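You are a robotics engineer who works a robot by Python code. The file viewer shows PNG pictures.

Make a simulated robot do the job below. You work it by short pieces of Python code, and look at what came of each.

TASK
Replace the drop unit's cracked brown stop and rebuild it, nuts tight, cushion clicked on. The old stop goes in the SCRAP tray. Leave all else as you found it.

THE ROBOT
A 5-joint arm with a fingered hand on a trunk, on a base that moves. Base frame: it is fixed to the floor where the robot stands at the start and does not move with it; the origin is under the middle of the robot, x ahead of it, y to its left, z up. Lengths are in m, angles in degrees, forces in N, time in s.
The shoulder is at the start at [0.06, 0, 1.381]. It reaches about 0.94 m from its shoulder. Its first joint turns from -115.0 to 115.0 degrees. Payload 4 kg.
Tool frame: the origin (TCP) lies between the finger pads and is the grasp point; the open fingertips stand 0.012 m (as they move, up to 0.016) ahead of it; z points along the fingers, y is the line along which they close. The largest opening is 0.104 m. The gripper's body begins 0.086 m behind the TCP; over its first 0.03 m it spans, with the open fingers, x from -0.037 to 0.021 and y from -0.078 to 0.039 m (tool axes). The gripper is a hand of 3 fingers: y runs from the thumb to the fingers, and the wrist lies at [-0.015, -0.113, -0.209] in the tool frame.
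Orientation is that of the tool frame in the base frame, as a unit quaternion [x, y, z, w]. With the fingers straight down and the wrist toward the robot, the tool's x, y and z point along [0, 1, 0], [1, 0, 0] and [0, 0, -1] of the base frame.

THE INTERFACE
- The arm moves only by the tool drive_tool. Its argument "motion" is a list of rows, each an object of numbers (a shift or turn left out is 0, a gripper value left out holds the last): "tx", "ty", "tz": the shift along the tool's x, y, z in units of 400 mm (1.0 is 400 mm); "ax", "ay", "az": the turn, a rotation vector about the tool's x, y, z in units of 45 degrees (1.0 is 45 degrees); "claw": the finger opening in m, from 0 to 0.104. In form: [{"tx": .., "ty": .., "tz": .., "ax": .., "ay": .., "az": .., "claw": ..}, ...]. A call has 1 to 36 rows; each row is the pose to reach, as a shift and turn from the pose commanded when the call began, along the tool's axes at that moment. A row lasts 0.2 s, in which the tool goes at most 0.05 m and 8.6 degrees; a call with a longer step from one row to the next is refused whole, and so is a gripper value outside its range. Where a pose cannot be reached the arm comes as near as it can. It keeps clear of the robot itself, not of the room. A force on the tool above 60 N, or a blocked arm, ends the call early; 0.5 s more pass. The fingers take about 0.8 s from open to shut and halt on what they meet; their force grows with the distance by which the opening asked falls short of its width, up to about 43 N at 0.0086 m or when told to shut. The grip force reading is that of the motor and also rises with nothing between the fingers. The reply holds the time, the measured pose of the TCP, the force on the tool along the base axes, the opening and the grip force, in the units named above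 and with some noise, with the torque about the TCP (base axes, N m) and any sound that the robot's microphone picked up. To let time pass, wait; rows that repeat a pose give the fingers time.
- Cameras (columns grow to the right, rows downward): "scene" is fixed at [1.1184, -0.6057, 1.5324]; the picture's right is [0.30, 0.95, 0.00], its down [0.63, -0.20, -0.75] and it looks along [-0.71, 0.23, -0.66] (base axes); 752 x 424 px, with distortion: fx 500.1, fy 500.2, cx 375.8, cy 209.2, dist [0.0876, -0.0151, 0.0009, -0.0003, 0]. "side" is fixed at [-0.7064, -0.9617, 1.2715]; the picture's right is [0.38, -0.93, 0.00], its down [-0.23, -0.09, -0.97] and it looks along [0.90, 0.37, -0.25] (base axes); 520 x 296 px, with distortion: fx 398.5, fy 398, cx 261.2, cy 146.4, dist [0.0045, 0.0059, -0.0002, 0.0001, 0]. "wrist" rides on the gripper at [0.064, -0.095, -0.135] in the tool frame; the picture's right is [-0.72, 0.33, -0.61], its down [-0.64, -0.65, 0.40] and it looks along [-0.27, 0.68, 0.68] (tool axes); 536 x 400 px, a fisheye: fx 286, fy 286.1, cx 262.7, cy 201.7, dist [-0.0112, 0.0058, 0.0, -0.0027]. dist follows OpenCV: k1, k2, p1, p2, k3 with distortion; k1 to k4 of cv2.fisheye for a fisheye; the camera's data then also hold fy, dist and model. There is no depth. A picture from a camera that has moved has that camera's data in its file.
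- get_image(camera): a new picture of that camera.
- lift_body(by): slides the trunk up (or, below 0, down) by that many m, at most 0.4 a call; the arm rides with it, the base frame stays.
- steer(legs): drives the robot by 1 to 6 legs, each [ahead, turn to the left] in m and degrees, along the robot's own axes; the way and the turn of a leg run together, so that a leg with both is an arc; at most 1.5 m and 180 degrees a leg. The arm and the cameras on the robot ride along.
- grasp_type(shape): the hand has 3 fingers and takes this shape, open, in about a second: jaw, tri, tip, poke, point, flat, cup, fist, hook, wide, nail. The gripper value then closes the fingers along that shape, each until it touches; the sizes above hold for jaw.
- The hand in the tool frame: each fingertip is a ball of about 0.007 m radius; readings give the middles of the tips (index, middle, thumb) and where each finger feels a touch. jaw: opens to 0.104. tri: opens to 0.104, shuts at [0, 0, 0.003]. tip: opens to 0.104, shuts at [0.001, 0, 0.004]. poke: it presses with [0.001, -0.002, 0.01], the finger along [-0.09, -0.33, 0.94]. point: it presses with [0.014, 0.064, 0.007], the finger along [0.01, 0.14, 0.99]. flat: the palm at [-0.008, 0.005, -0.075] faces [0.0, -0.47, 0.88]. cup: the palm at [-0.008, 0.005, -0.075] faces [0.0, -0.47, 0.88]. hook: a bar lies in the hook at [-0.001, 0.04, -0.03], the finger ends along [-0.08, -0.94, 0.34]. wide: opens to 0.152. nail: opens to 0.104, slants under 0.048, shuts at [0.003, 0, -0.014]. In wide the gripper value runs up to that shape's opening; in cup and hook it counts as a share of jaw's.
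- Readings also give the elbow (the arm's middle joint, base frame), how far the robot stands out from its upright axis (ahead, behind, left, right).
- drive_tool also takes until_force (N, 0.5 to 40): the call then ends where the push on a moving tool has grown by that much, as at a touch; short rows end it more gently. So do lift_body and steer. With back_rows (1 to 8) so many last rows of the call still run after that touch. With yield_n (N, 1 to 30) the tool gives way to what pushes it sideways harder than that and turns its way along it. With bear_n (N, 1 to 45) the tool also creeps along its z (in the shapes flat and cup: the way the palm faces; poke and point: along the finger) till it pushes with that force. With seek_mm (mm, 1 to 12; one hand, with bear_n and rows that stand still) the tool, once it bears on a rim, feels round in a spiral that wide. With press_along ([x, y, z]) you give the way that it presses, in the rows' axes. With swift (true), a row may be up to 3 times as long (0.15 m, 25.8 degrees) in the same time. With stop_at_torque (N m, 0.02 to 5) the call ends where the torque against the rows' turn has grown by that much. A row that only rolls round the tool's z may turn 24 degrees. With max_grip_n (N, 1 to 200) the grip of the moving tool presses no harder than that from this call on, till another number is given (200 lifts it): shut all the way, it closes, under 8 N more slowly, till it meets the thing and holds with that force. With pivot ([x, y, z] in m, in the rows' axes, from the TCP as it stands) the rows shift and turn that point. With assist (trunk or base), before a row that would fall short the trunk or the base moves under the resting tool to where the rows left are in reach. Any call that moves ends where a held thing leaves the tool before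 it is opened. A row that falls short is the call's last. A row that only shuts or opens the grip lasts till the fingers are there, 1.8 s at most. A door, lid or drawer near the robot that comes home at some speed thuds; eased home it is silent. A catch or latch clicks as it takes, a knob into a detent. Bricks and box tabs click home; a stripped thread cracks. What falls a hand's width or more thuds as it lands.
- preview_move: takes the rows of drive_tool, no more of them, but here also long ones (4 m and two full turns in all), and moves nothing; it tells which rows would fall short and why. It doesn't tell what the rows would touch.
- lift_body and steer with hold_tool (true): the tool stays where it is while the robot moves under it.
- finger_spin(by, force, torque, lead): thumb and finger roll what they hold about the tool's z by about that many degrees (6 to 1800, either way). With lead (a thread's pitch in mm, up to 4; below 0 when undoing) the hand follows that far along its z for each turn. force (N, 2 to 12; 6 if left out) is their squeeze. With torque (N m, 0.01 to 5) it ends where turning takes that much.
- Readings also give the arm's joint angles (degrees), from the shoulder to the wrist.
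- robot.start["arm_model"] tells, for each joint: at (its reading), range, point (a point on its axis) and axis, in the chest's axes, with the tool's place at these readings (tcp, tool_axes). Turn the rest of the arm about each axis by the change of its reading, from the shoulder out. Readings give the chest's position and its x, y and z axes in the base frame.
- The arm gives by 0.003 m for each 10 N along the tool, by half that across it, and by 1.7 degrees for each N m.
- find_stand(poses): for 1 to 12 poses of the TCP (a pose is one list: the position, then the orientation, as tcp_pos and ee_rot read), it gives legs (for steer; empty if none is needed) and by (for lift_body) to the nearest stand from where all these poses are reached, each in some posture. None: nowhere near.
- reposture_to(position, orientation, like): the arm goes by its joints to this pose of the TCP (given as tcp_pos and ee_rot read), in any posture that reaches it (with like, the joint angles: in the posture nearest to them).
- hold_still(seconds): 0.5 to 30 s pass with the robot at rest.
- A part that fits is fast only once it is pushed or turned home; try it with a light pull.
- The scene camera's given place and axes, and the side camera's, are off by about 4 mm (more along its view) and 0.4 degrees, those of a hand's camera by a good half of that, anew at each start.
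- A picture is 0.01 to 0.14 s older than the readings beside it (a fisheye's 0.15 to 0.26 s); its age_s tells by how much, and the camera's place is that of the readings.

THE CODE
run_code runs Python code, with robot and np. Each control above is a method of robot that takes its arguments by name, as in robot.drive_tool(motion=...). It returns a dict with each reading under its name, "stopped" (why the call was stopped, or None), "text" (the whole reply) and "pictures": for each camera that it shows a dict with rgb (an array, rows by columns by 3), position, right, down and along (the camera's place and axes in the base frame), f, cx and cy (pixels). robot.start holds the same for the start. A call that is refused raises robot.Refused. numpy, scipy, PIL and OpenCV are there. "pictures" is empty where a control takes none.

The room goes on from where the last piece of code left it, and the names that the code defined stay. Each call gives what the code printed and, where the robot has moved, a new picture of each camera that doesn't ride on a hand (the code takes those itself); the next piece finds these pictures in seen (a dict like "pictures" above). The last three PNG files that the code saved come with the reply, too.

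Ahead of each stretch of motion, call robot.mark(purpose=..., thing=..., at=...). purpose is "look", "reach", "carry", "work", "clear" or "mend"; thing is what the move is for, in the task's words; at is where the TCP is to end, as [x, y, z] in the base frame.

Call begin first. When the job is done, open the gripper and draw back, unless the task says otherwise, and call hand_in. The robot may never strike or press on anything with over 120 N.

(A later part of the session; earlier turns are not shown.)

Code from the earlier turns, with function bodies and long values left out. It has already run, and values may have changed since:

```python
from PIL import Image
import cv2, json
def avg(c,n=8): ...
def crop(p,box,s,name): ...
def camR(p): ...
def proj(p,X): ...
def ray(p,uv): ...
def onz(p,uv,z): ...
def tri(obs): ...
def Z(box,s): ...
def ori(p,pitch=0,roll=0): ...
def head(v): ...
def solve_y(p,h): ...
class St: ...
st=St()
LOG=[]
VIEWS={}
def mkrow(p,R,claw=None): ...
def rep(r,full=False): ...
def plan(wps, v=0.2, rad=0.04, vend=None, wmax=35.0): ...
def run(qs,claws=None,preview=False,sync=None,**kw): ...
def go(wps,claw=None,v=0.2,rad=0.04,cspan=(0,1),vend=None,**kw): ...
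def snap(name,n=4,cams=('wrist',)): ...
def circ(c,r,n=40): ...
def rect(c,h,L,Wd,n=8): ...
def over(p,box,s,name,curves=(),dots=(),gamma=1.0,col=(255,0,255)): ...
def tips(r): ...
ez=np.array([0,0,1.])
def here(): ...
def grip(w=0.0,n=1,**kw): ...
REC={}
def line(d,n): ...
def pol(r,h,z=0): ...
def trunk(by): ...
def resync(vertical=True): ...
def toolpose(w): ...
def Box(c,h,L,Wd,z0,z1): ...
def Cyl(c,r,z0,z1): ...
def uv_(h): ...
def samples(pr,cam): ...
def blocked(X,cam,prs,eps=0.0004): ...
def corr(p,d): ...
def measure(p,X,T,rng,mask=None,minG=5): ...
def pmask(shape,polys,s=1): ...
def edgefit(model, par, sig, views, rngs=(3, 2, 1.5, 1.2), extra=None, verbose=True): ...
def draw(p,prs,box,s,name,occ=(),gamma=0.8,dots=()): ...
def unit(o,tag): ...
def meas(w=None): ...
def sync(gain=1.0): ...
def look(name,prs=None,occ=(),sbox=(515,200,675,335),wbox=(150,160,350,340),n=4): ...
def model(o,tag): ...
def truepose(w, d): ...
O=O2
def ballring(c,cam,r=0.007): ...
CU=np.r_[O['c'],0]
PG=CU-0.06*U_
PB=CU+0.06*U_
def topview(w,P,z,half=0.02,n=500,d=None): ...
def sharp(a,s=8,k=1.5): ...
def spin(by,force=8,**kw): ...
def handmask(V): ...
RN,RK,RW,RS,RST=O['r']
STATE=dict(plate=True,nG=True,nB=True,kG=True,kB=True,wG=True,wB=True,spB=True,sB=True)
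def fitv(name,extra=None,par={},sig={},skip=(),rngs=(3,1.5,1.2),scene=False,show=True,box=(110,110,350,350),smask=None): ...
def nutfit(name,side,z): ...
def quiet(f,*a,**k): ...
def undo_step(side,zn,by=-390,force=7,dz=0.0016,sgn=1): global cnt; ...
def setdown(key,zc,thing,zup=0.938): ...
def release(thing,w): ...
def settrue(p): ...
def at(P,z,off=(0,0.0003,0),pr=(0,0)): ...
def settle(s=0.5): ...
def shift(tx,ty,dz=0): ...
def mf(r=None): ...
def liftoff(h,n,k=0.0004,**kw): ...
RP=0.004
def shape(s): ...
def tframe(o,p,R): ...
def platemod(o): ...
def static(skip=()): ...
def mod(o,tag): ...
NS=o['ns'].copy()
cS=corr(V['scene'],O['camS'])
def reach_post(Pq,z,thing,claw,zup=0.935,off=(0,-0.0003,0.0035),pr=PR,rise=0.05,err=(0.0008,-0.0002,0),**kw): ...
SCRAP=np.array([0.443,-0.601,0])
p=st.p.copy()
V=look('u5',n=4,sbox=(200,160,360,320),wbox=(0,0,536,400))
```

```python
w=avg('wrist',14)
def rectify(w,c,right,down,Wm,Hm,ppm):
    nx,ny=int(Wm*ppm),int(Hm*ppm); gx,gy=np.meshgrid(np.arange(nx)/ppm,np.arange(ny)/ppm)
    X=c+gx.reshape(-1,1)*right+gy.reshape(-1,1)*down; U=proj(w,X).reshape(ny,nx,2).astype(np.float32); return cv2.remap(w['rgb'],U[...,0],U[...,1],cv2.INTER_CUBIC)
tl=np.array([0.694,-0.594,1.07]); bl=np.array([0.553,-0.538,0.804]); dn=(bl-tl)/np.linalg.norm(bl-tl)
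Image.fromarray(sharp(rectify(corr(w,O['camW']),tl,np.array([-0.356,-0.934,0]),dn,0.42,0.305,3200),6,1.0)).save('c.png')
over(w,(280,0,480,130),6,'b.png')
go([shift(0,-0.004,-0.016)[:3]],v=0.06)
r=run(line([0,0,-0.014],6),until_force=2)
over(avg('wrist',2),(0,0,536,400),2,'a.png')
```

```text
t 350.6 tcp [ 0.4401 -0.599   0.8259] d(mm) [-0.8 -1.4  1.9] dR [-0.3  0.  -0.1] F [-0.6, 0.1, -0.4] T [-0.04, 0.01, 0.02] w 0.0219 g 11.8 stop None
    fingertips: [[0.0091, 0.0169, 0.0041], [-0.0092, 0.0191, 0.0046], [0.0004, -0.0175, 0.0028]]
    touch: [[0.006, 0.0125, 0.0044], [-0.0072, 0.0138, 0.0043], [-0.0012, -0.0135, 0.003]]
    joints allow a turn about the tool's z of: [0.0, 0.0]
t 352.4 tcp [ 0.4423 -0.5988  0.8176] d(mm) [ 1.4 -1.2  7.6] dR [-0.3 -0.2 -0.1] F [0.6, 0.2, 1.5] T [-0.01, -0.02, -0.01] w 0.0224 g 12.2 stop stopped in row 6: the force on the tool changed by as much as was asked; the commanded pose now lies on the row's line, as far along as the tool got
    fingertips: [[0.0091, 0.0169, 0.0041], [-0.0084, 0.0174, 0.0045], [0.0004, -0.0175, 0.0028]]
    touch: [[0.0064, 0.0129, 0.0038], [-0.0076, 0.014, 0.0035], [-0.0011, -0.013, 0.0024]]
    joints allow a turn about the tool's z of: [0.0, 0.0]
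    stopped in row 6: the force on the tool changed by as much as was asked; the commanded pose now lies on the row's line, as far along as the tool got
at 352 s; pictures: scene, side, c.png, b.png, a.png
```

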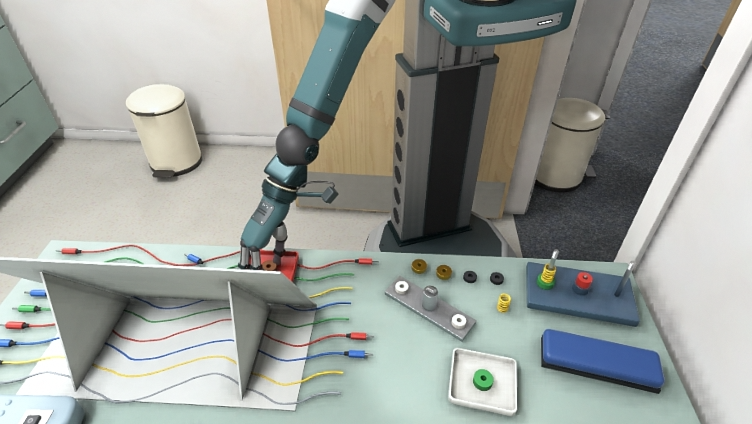

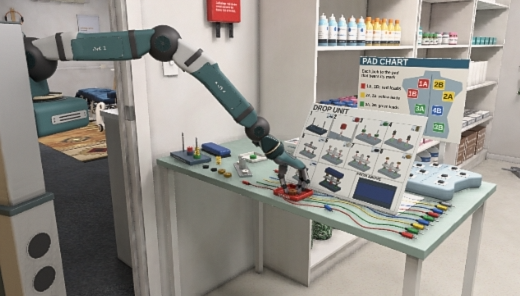

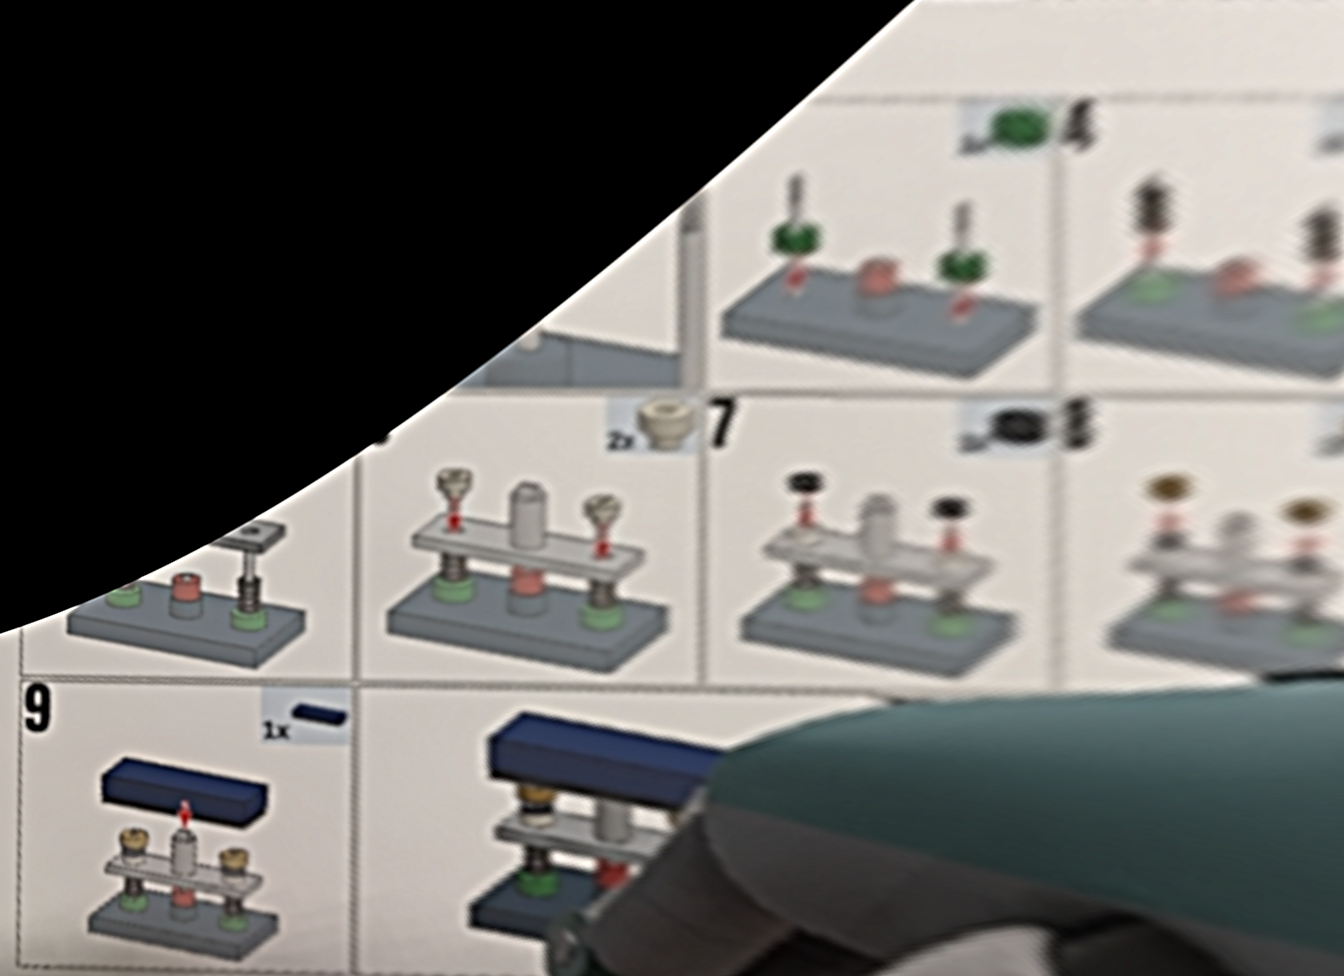

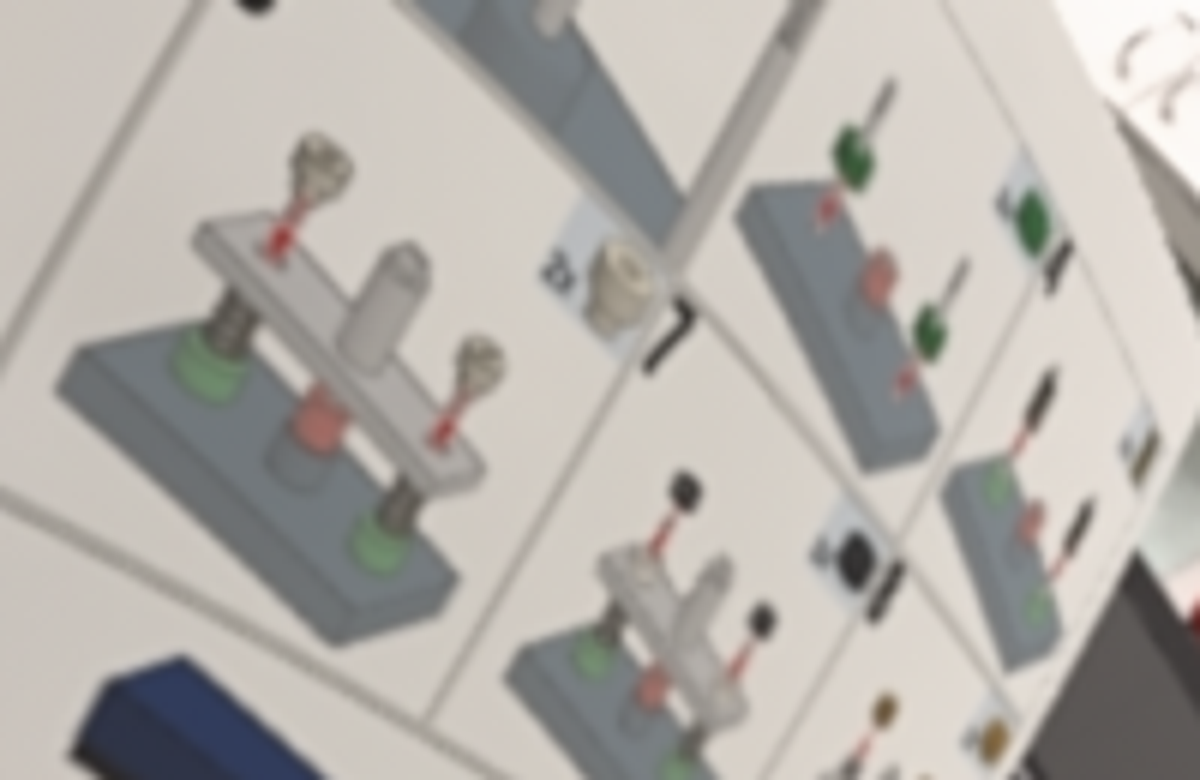

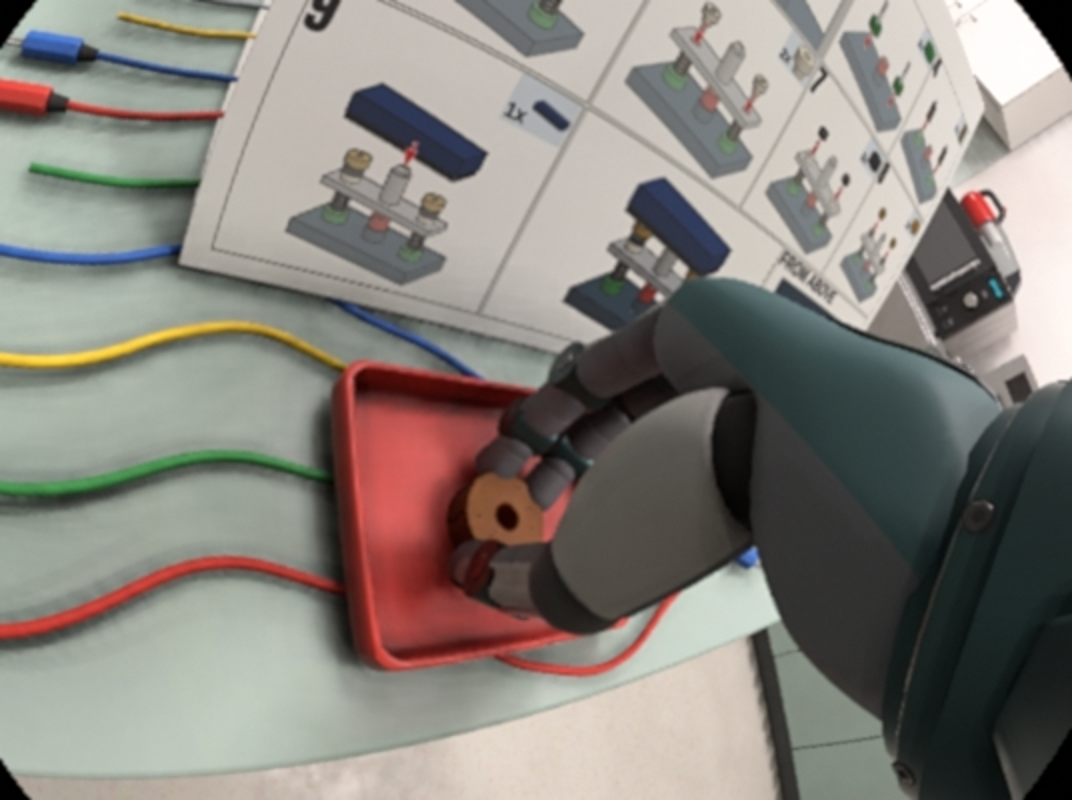

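```python
w=corr(VIEWS['p2']['wrist'],O['camW'])
print([onz(w,uv,0.803) for uv in [(298,52),(384,137),(282,27)]])
print([onz(cS,uv,0.816) for uv in [(455,349),(515,360),(515,411),(450,397)]])
settrue([st.p[0]+0.0005,st.p[1]-0.001,0.8176])
TS=at(NS,0.93,(-0.0004,-0.0005,0))
go([st.p+ez*0.07,[0.52,-0.44,0.925],TS],rad=[0.03,0.1],preview=True)
```

```text
[array([ 0.9034, -0.4212,  0.803 ]), array([ 0.8185, -0.6361,  0.803 ]), array([ 0.9687, -0.3993,  0.803 ])]
[array([ 0.7156, -0.3378,  0.816 ]), array([ 0.7617, -0.255 ,  0.816 ]), array([ 0.8351, -0.2977,  0.816 ]), array([ 0.7879, -0.3796,  0.816 ])]
16 every row is in reach
fingertips at the last pose, as now bent (base frame): [[0.795, -0.316, 0.925], [0.788, -0.333, 0.925], [0.759, -0.31, 0.926]]
at 352 s; pictures: scene, side
```

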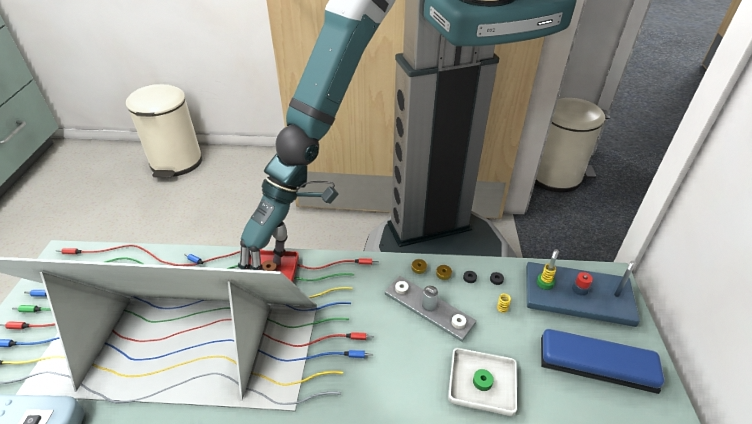

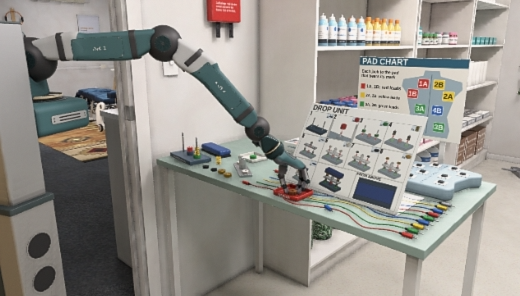

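```python
release('cracked brown stop',0.036)
robot.mark(purpose='reach',thing='new stop',at=at(NS,0.818).tolist())
go([st.p+ez*0.07,[0.52,-0.44,0.925],TS],rad=[0.03,0.1],claw=0.041,cspan=(0.3,0.6),v=0.22)
trunk(-0.095)
V=look('w1',n=4,sbox=(420,270,560,424))
def fitpart(name,P,r,z0,z1,box=(170,180,330,340),sz=0.0007,extra_occ=()):
    # round part standing on a surface, measured in the hand camera; returns its centre in the tool frame
    V=VIEWS[name]; w=V['wrist']
    def mod(o,tag): return [Cyl(o['c'],r,z0+o['dz'],z1+o['dz'])],list(extra_occ)
    o=edgefit(mod,dict(c=P[:2],dz=0.,camW=O['camW']),dict(c=.003,dz=sz),[(w,['camW'],handmask(V),'w')],rngs=(4,2,1.2))
    p,R=toolpose(w); d=R.inv().apply(np.r_[o['c'],p[2]]-p); print('cam tcp',p,'part in tool (mm)',(d[:2]*1000).round(2))
    draw(corr(w,O['camW']),mod(o,0)[0],box,1000/(box[2]-box[0]),'a.png',dots=p+R.apply(np.array(V['r']['fingertips']))); return d,o
d,o=fitpart('w1',NS,RS,0.8055,0.818)
```

```text
t 353.4 tcp [ 0.4423 -0.5988  0.8171] d(mm) [ 0.9 -0.2 -0.5] dR [-0.3 -0.2 -0.1] F [0.2, -0.3, 0.1] T [0.02, -0.02, 0.02] w 0.0358 g 0.1 stop None
    mean force: [-0.03, -0.25, 1.13]
    fingertips: [[0.0093, 0.0249, 0.0045], [-0.0099, 0.0255, 0.0039], [0.0007, -0.0258, 0.003]]
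    touch: [-, -, [0.0043, -0.0302, 0.0115]]
    joints allow a turn about the tool's z of: [0.0, 0.0]
t 357.0 tcp [ 0.7766 -0.3159  0.9277] d(mm) [ 0.8  2.2 -2.3] dR [0.  0.  0.1] F [0.8, -0.3, -0.4] T [-0.01, -0.03, 0.02] w 0.0395 g 0.2 stop None
    fingertips: [[0.0094, 0.0273, 0.0039], [-0.0093, 0.0274, 0.0038], [-0.0001, -0.028, 0.0032]]
    joints allow a turn about the tool's z of: [0.0, 0.0]
t 358.6 tcp [ 0.7757 -0.3163  0.834 ] d(mm) [-0.1  1.8 -1. ] dR [ 0.1 -0.1  0.1] F [-0.8, -0.7, 0.6] T [0.02, 0.04, 0.0] w 0.0395 g 0.1 stop None
    fingertips: [[0.0094, 0.0273, 0.0039], [-0.0093, 0.0274, 0.0038], [-0.0001, -0.028, 0.0032]]
[0.0006, -0.0006, 1.1354] [24.9, 76.7, 0.0, 41.5, 0.0, 24.7, 0.1]
cam-derived tcp [ 0.7778 -0.3168  0.8332]
[('w', 29, 0.25)]
c [ 0.7737 -0.318 ] +- [0.0004 0.0004]
dz -0.00020223801946948284 +- [0.0006]
cam tcp [ 0.7778 -0.3168  0.8332] part in tool (mm) [-2.78 -3.22]
at 359 s; pictures: scene, side, b.png, a.png
```

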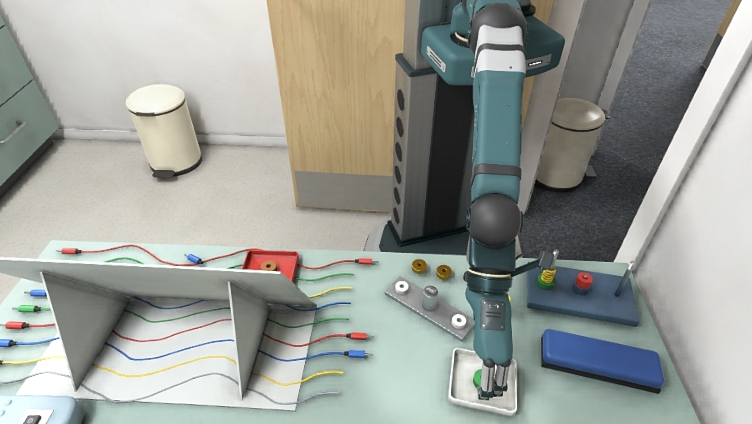

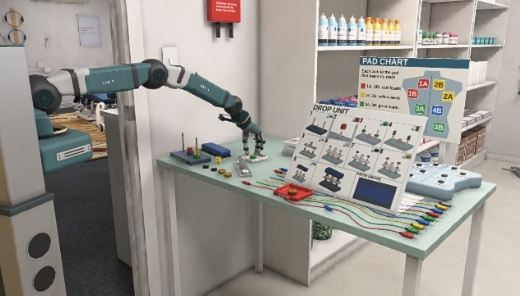

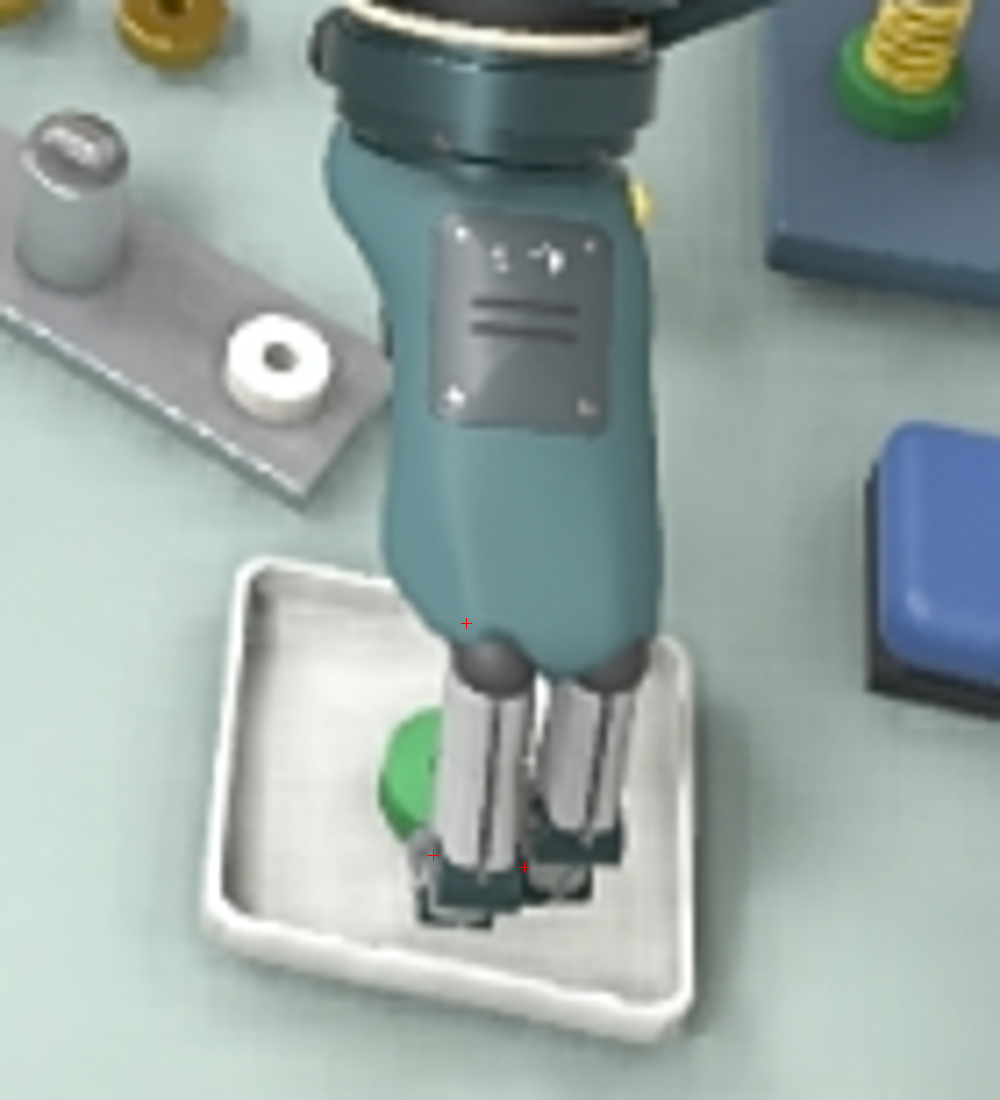

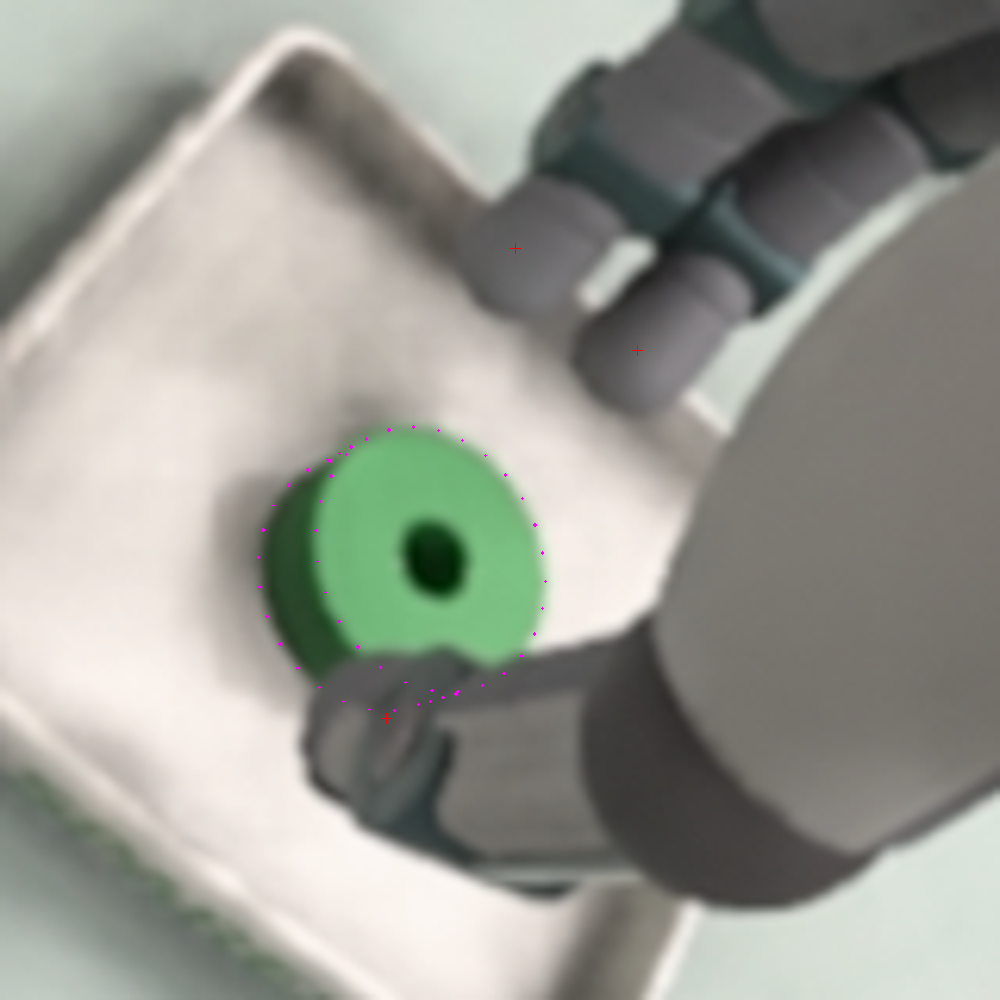

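```python
q0=here(); q1=shift(-0.0026,-0.0014,-0.011)
run([q0+(q1-q0)*np.array([f,f,g,0,0]) for f,g in((.6,.3),(1,.7),(1,1))])
r=run(line([0,0,-0.009],4),until_force=1.8)
V=look('w2',n=4,sbox=(420,270,560,424)); d,o=fitpart('w2',np.array([0.7745,-0.318]),RS,0.8055,0.818)
```

```text
t 359.5 tcp [ 0.7747 -0.3184  0.8218] d(mm) [ 1.2  1.4 -2.2] dR [ 0.1 -0.1  0.2] F [-0.7, 0.4, 0.1] T [-0.02, -0.01, 0.01] w 0.0395 g 0.1 stop None
    fingertips: [[0.0094, 0.0273, 0.0039], [-0.0093, 0.0274, 0.0038], [-0.0001, -0.028, 0.0032]]
    joints allow a turn about the tool's z of: [0.0, 0.0]
t 360.9 tcp [ 0.775  -0.3181  0.8168] d(mm) [1.5 1.7 1.8] dR [-0.  -0.2  0.2] F [-0.8, -0.6, 1.5] T [0.0, -0.08, 0.0] w 0.0398 g 0.0 stop stopped in row 4: the force on the tool changed by as much as was asked; the commanded pose now lies on the row's line, as far along as the tool got
    fingertips: [[0.0094, 0.0273, 0.0039], [-0.0093, 0.0274, 0.0038], [-0.0001, -0.028, 0.0032]]
    touch: [-, [-0.0078, 0.0416, 0.0014], -]
    joints allow a turn about the tool's z of: [0.0, 0.0]
    stopped in row 4: the force on the tool changed by as much as was asked; the commanded pose now lies on the row's line, as far along as the tool got
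cam-derived tcp [ 0.776  -0.3173  0.8161]
[('w', 29, 0.33)]
c [ 0.7744 -0.3168] +- [0.0004 0.0004]
dz -0.00015567280278610323 +- [0.0006]
cam tcp [ 0.776  -0.3173  0.8161] part in tool (mm) [-0.27 -1.65]
at 361 s; pictures: scene, side, b.png, a.png
```

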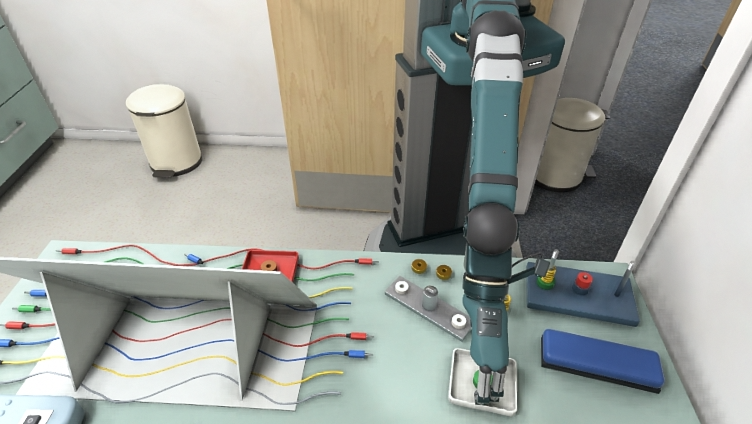

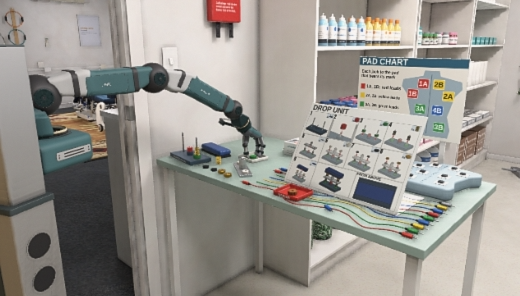

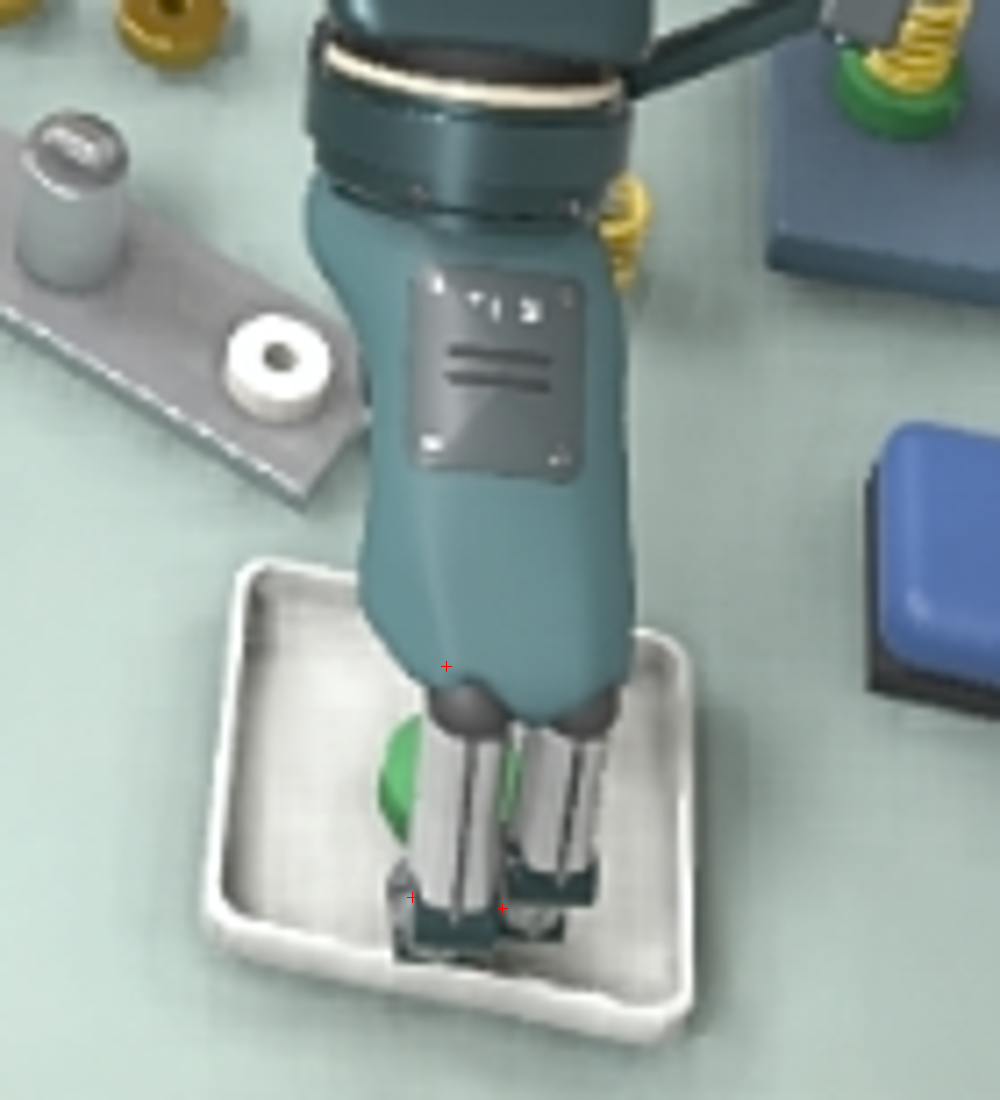

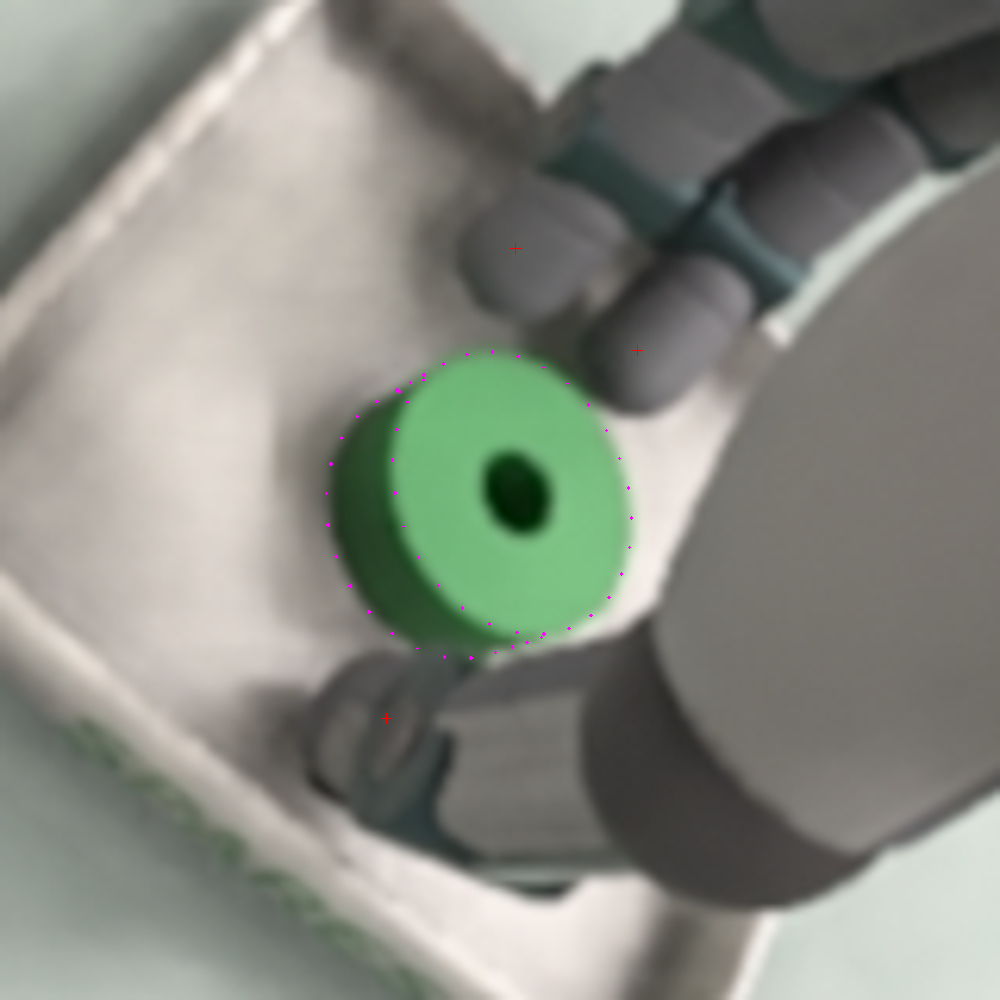

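```python
settrue([st.p[0],st.p[1],0.8165])
run([shift(0,-0.0006,0.0003)],[0.034]); grip(0.0,max_grip_n=11)
robot.mark(purpose='carry',thing='new stop',at=at(PB,0.834).tolist())
p=st.p.copy()
go([p+ez*0.03],v=0.06)
V=look('w3',n=4,sbox=(420,270,560,424),wbox=(170,180,330,340)); over(VIEWS['u4']['wrist'],(170,180,330,340),6.25,'c.png',gamma=0.8)
```

```text
t 362.2 tcp [ 0.7731 -0.317   0.817 ] d(mm) [0.2 2.6 0.2] dR [ 0.1 -0.1  0.2] F [-0.2, -0.2, 0.1] T [0.0, 0.0, 0.03] w 0.0325 g 0.0 stop None
    fingertips: [[0.0091, 0.025, 0.0038], [-0.0092, 0.0252, 0.0037], [0.0001, -0.0257, 0.0038]]
    joints allow a turn about the tool's z of: [0.0, 0.0]
t 363.1 tcp [ 0.7731 -0.317   0.8169] d(mm) [0.2 2.6 0.1] dR [ 0.1 -0.1  0.2] F [0.3, -0.7, 0.1] T [0.01, 0.0, 0.03] w 0.0195 g 11.4 stop None
    mean force: [0.19, -0.13, -0.06]
    fingertips: [[0.009, 0.0192, 0.0046], [-0.0088, 0.0177, 0.0034], [0.0, -0.0195, 0.0029]]
    touch: [[0.0078, 0.0133, 0.0045], [-0.0053, 0.013, 0.0039], [0.0006, -0.0135, 0.0025]]
    joints allow a turn about the tool's z of: [0.0, 0.0]
t 364.2 tcp [ 0.7748 -0.3185  0.847 ] d(mm) [1.9 1.1 0.2] dR [ 0.1 -0.1  0.2] F [0.9, 0.5, -0.1] T [0.03, 0.02, -0.01] w 0.0205 g 10.8 stop None
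    fingertips: [[0.0085, 0.0175, 0.0036], [-0.0079, 0.0169, 0.0031], [0.0003, -0.018, 0.0036]]
    touch: [[0.0074, 0.0142, 0.0036], [-0.0061, 0.0125, 0.0041], [0.0008, -0.0129, 0.0024]]
    joints allow a turn about the tool's z of: [0.0, 0.0]
cam-derived tcp [ 0.7742 -0.3191  0.8475]
at 364 s; pictures: scene, side, a.png, b.png, c.png
```

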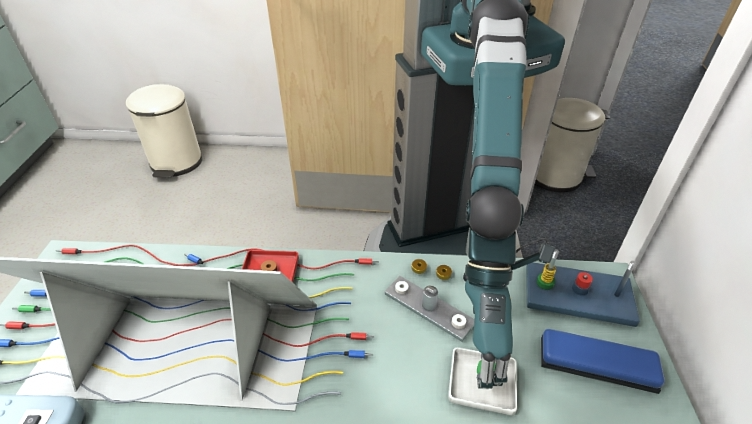

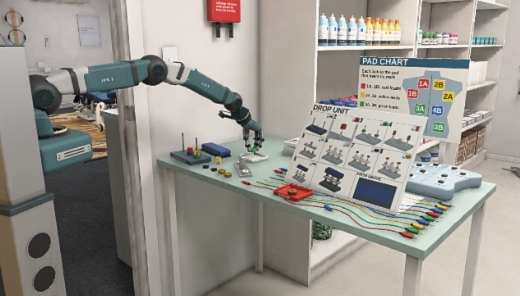

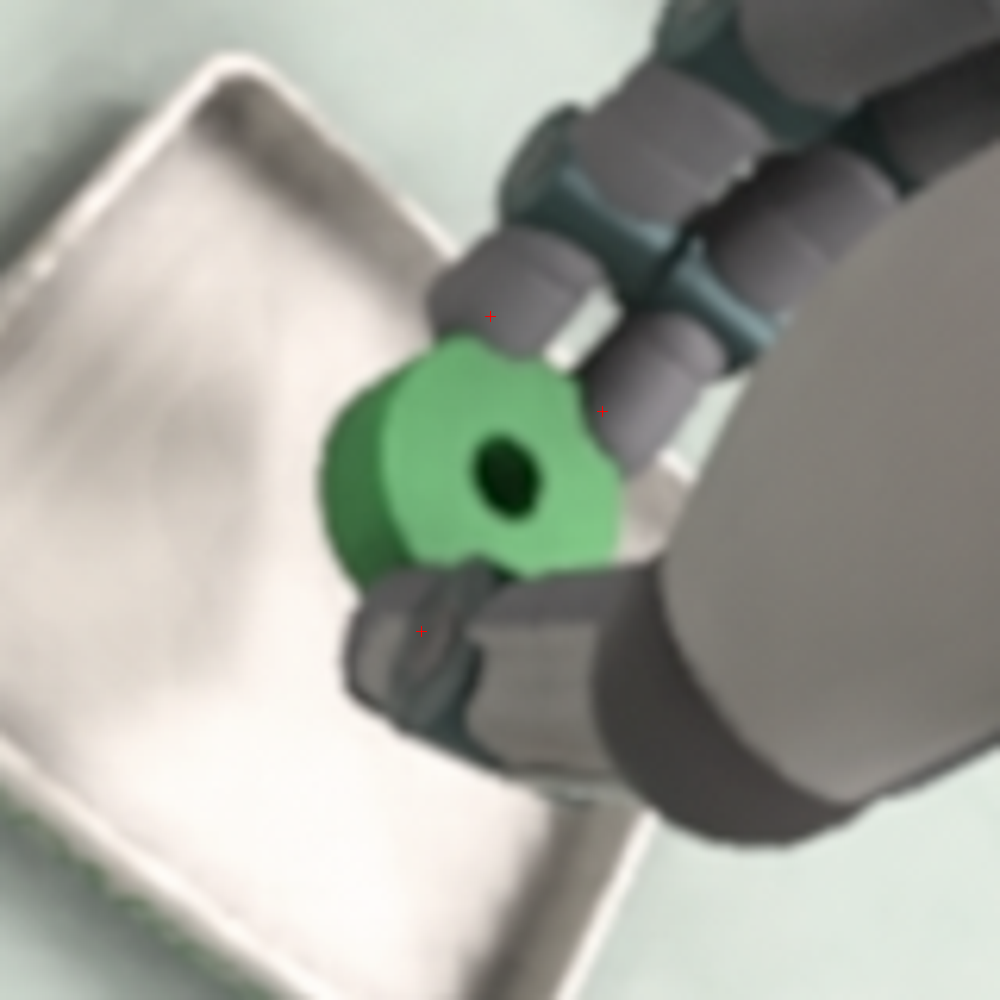

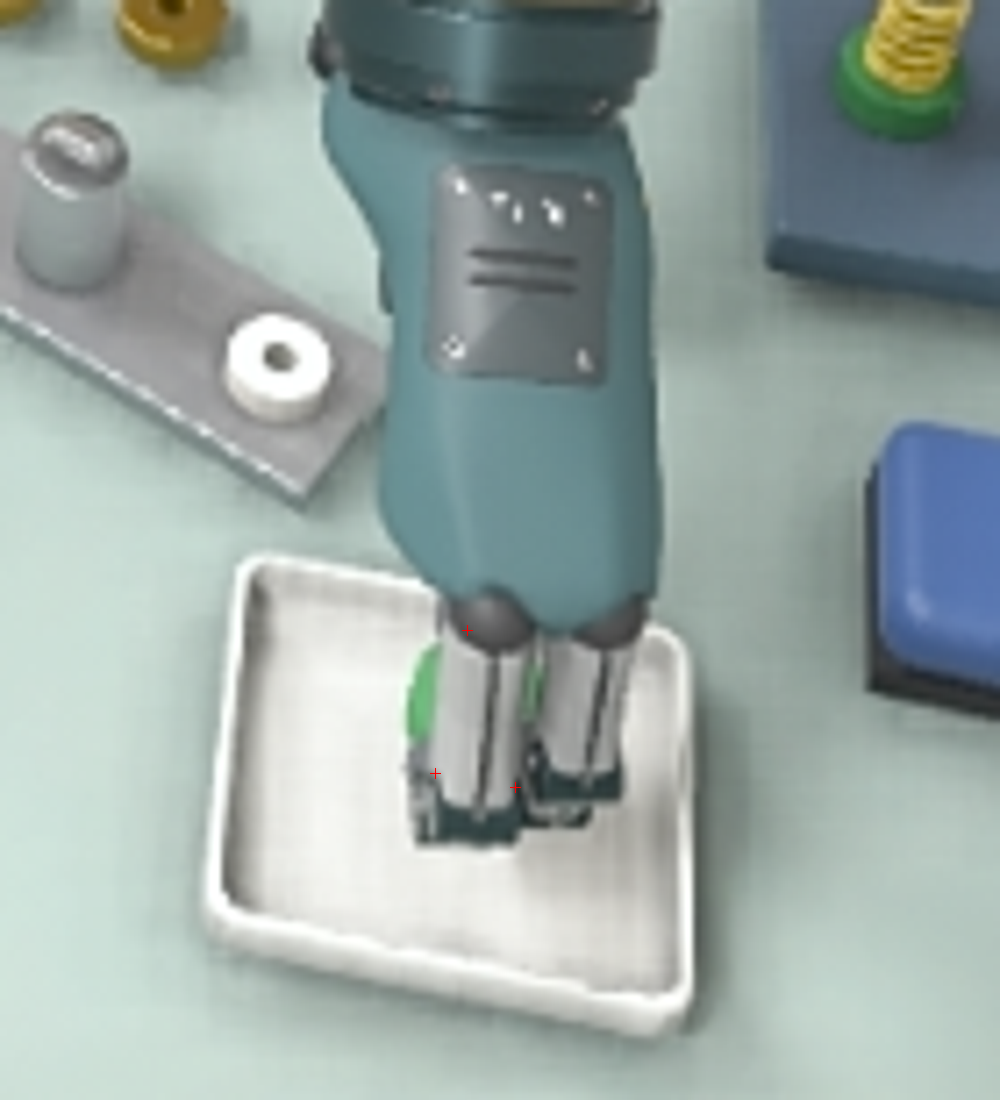

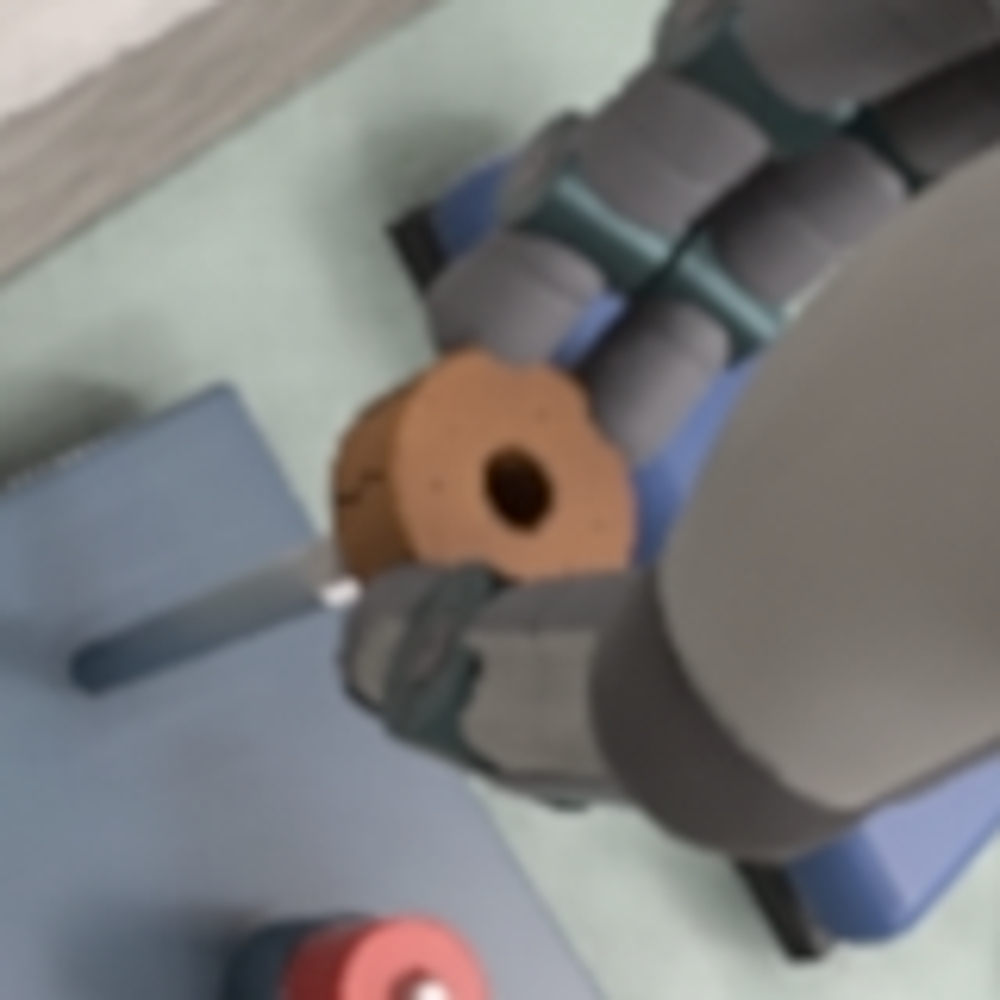

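```python
def basemod(o):
    zb_,zs,zbo,zr=o['zq']; rbo,rr=o['rq']
    prs=[Box(CU+np.r_[o['bo'],0],60.2,*o['bq'],o['bz'][0],o['bz'][1]),Cyl(PG,RS,zb_,zs),Cyl(CU,rbo,zb_,zbo),Cyl(CU,rr,zbo,zr),Cyl(PB,RP,zb_,0.905),Cyl(PG,RP,0.867,0.905)]
    return prs,[Cyl(PG,0.0095,zs,0.8667),Cyl(CU,0.004,zr,zr+0.004)]
def mod(o,tag):
    prs,occ=basemod(o)
    if tag in('t4',): prs+=[Cyl(PB,RS,o['zq'][0],o['zq'][1])]
    if tag=='u1': prs+=[Cyl(PB,RS,o['zq'][0],o['zq'][1])]
    return prs,occ
pa=dict(zq=[0.8218,0.8342,0.837,0.854],rq=[0.0135,0.012],bo=[0,0.],bq=[0.177,0.096],bz=[0.804,0.8205],camS=O['camS'],camW=O['camW'],camD=O['camD'])
sg=dict(zq=[.001,.001,.003,.003],rq=.001,bo=.0005,bq=.002,bz=.001)
vs=[(VIEWS['u5']['scene'],['camS'],None,'s'),(VIEWS['u5']['side'],['camD'],None,'d')]
for k in('u4','t4','u1'):
    pa['camv'+k]=np.zeros(6); sg['camv'+k]=np.r_[[.001]*3,[.0015]*3]; m=handmask(VIEWS[k])
    if k!='u1': cv2.circle(m,(249,257),30,1,-1)
    vs.append((VIEWS[k]['wrist'],['camW','camv'+k],m,k))
OB=edgefit(mod,pa,sg,vs,rngs=(3,2,1.2))
a,b=mod(OB,'u4'); draw(corr(VIEWS['u4']['wrist'],O['camW']+OB['camvu4']),a,(100,180,340,400),4.6,'a.png',b); draw(corr(VIEWS['u5']['scene'],O['camS']),a,(520,240,650,330),9,'b.png',b)
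for k in('u4','t4','u1'):
    p,R=truepose(VIEWS[k]['wrist'],OB['camv'+k]); print(k,p,toolpose(VIEWS[k]['wrist'])[0],VIEWS[k]['r']['tcp_pos'],(R.inv().apply(np.r_[PB[:2],p[2]]-p)*1000).round(2))
```

```text
[('s', 308, 0.29), ('d', 313, 0.3), ('u4', 206, 0.28), ('t4', 255, 0.29), ('u1', 155, 0.27)]
zq [0.8219 0.8339 0.8386 0.8545] +- [0.0002 0.0002 0.0003 0.0002]
rq [0.0137 0.0118] +- [0.0001 0.0001]
bo [0.0005 0.    ] +- [0.0001 0.0002]
bq [0.1801 0.0979] +- [0.0004 0.0002]
bz [0.8049 0.8209] +- [0.0004 0.0002]
u4 [ 0.7016 -0.0217  0.929 ] [ 0.701  -0.0235  0.9298] [0.7004, -0.0221, 0.9302] [-1.11 -0.34  0.  ]
t4 [ 0.7002 -0.022   0.9379] [ 0.7    -0.0224  0.9394] [0.7002, -0.0231, 0.9387] [-0.71  1.03  0.01]
u1 [ 0.7021 -0.0227  0.8329] [ 0.7025 -0.0229  0.8327] [0.702, -0.0243, 0.8331] [-0.2  -0.92 -0.  ]
at 364 s; pictures: a.png, b.png
```

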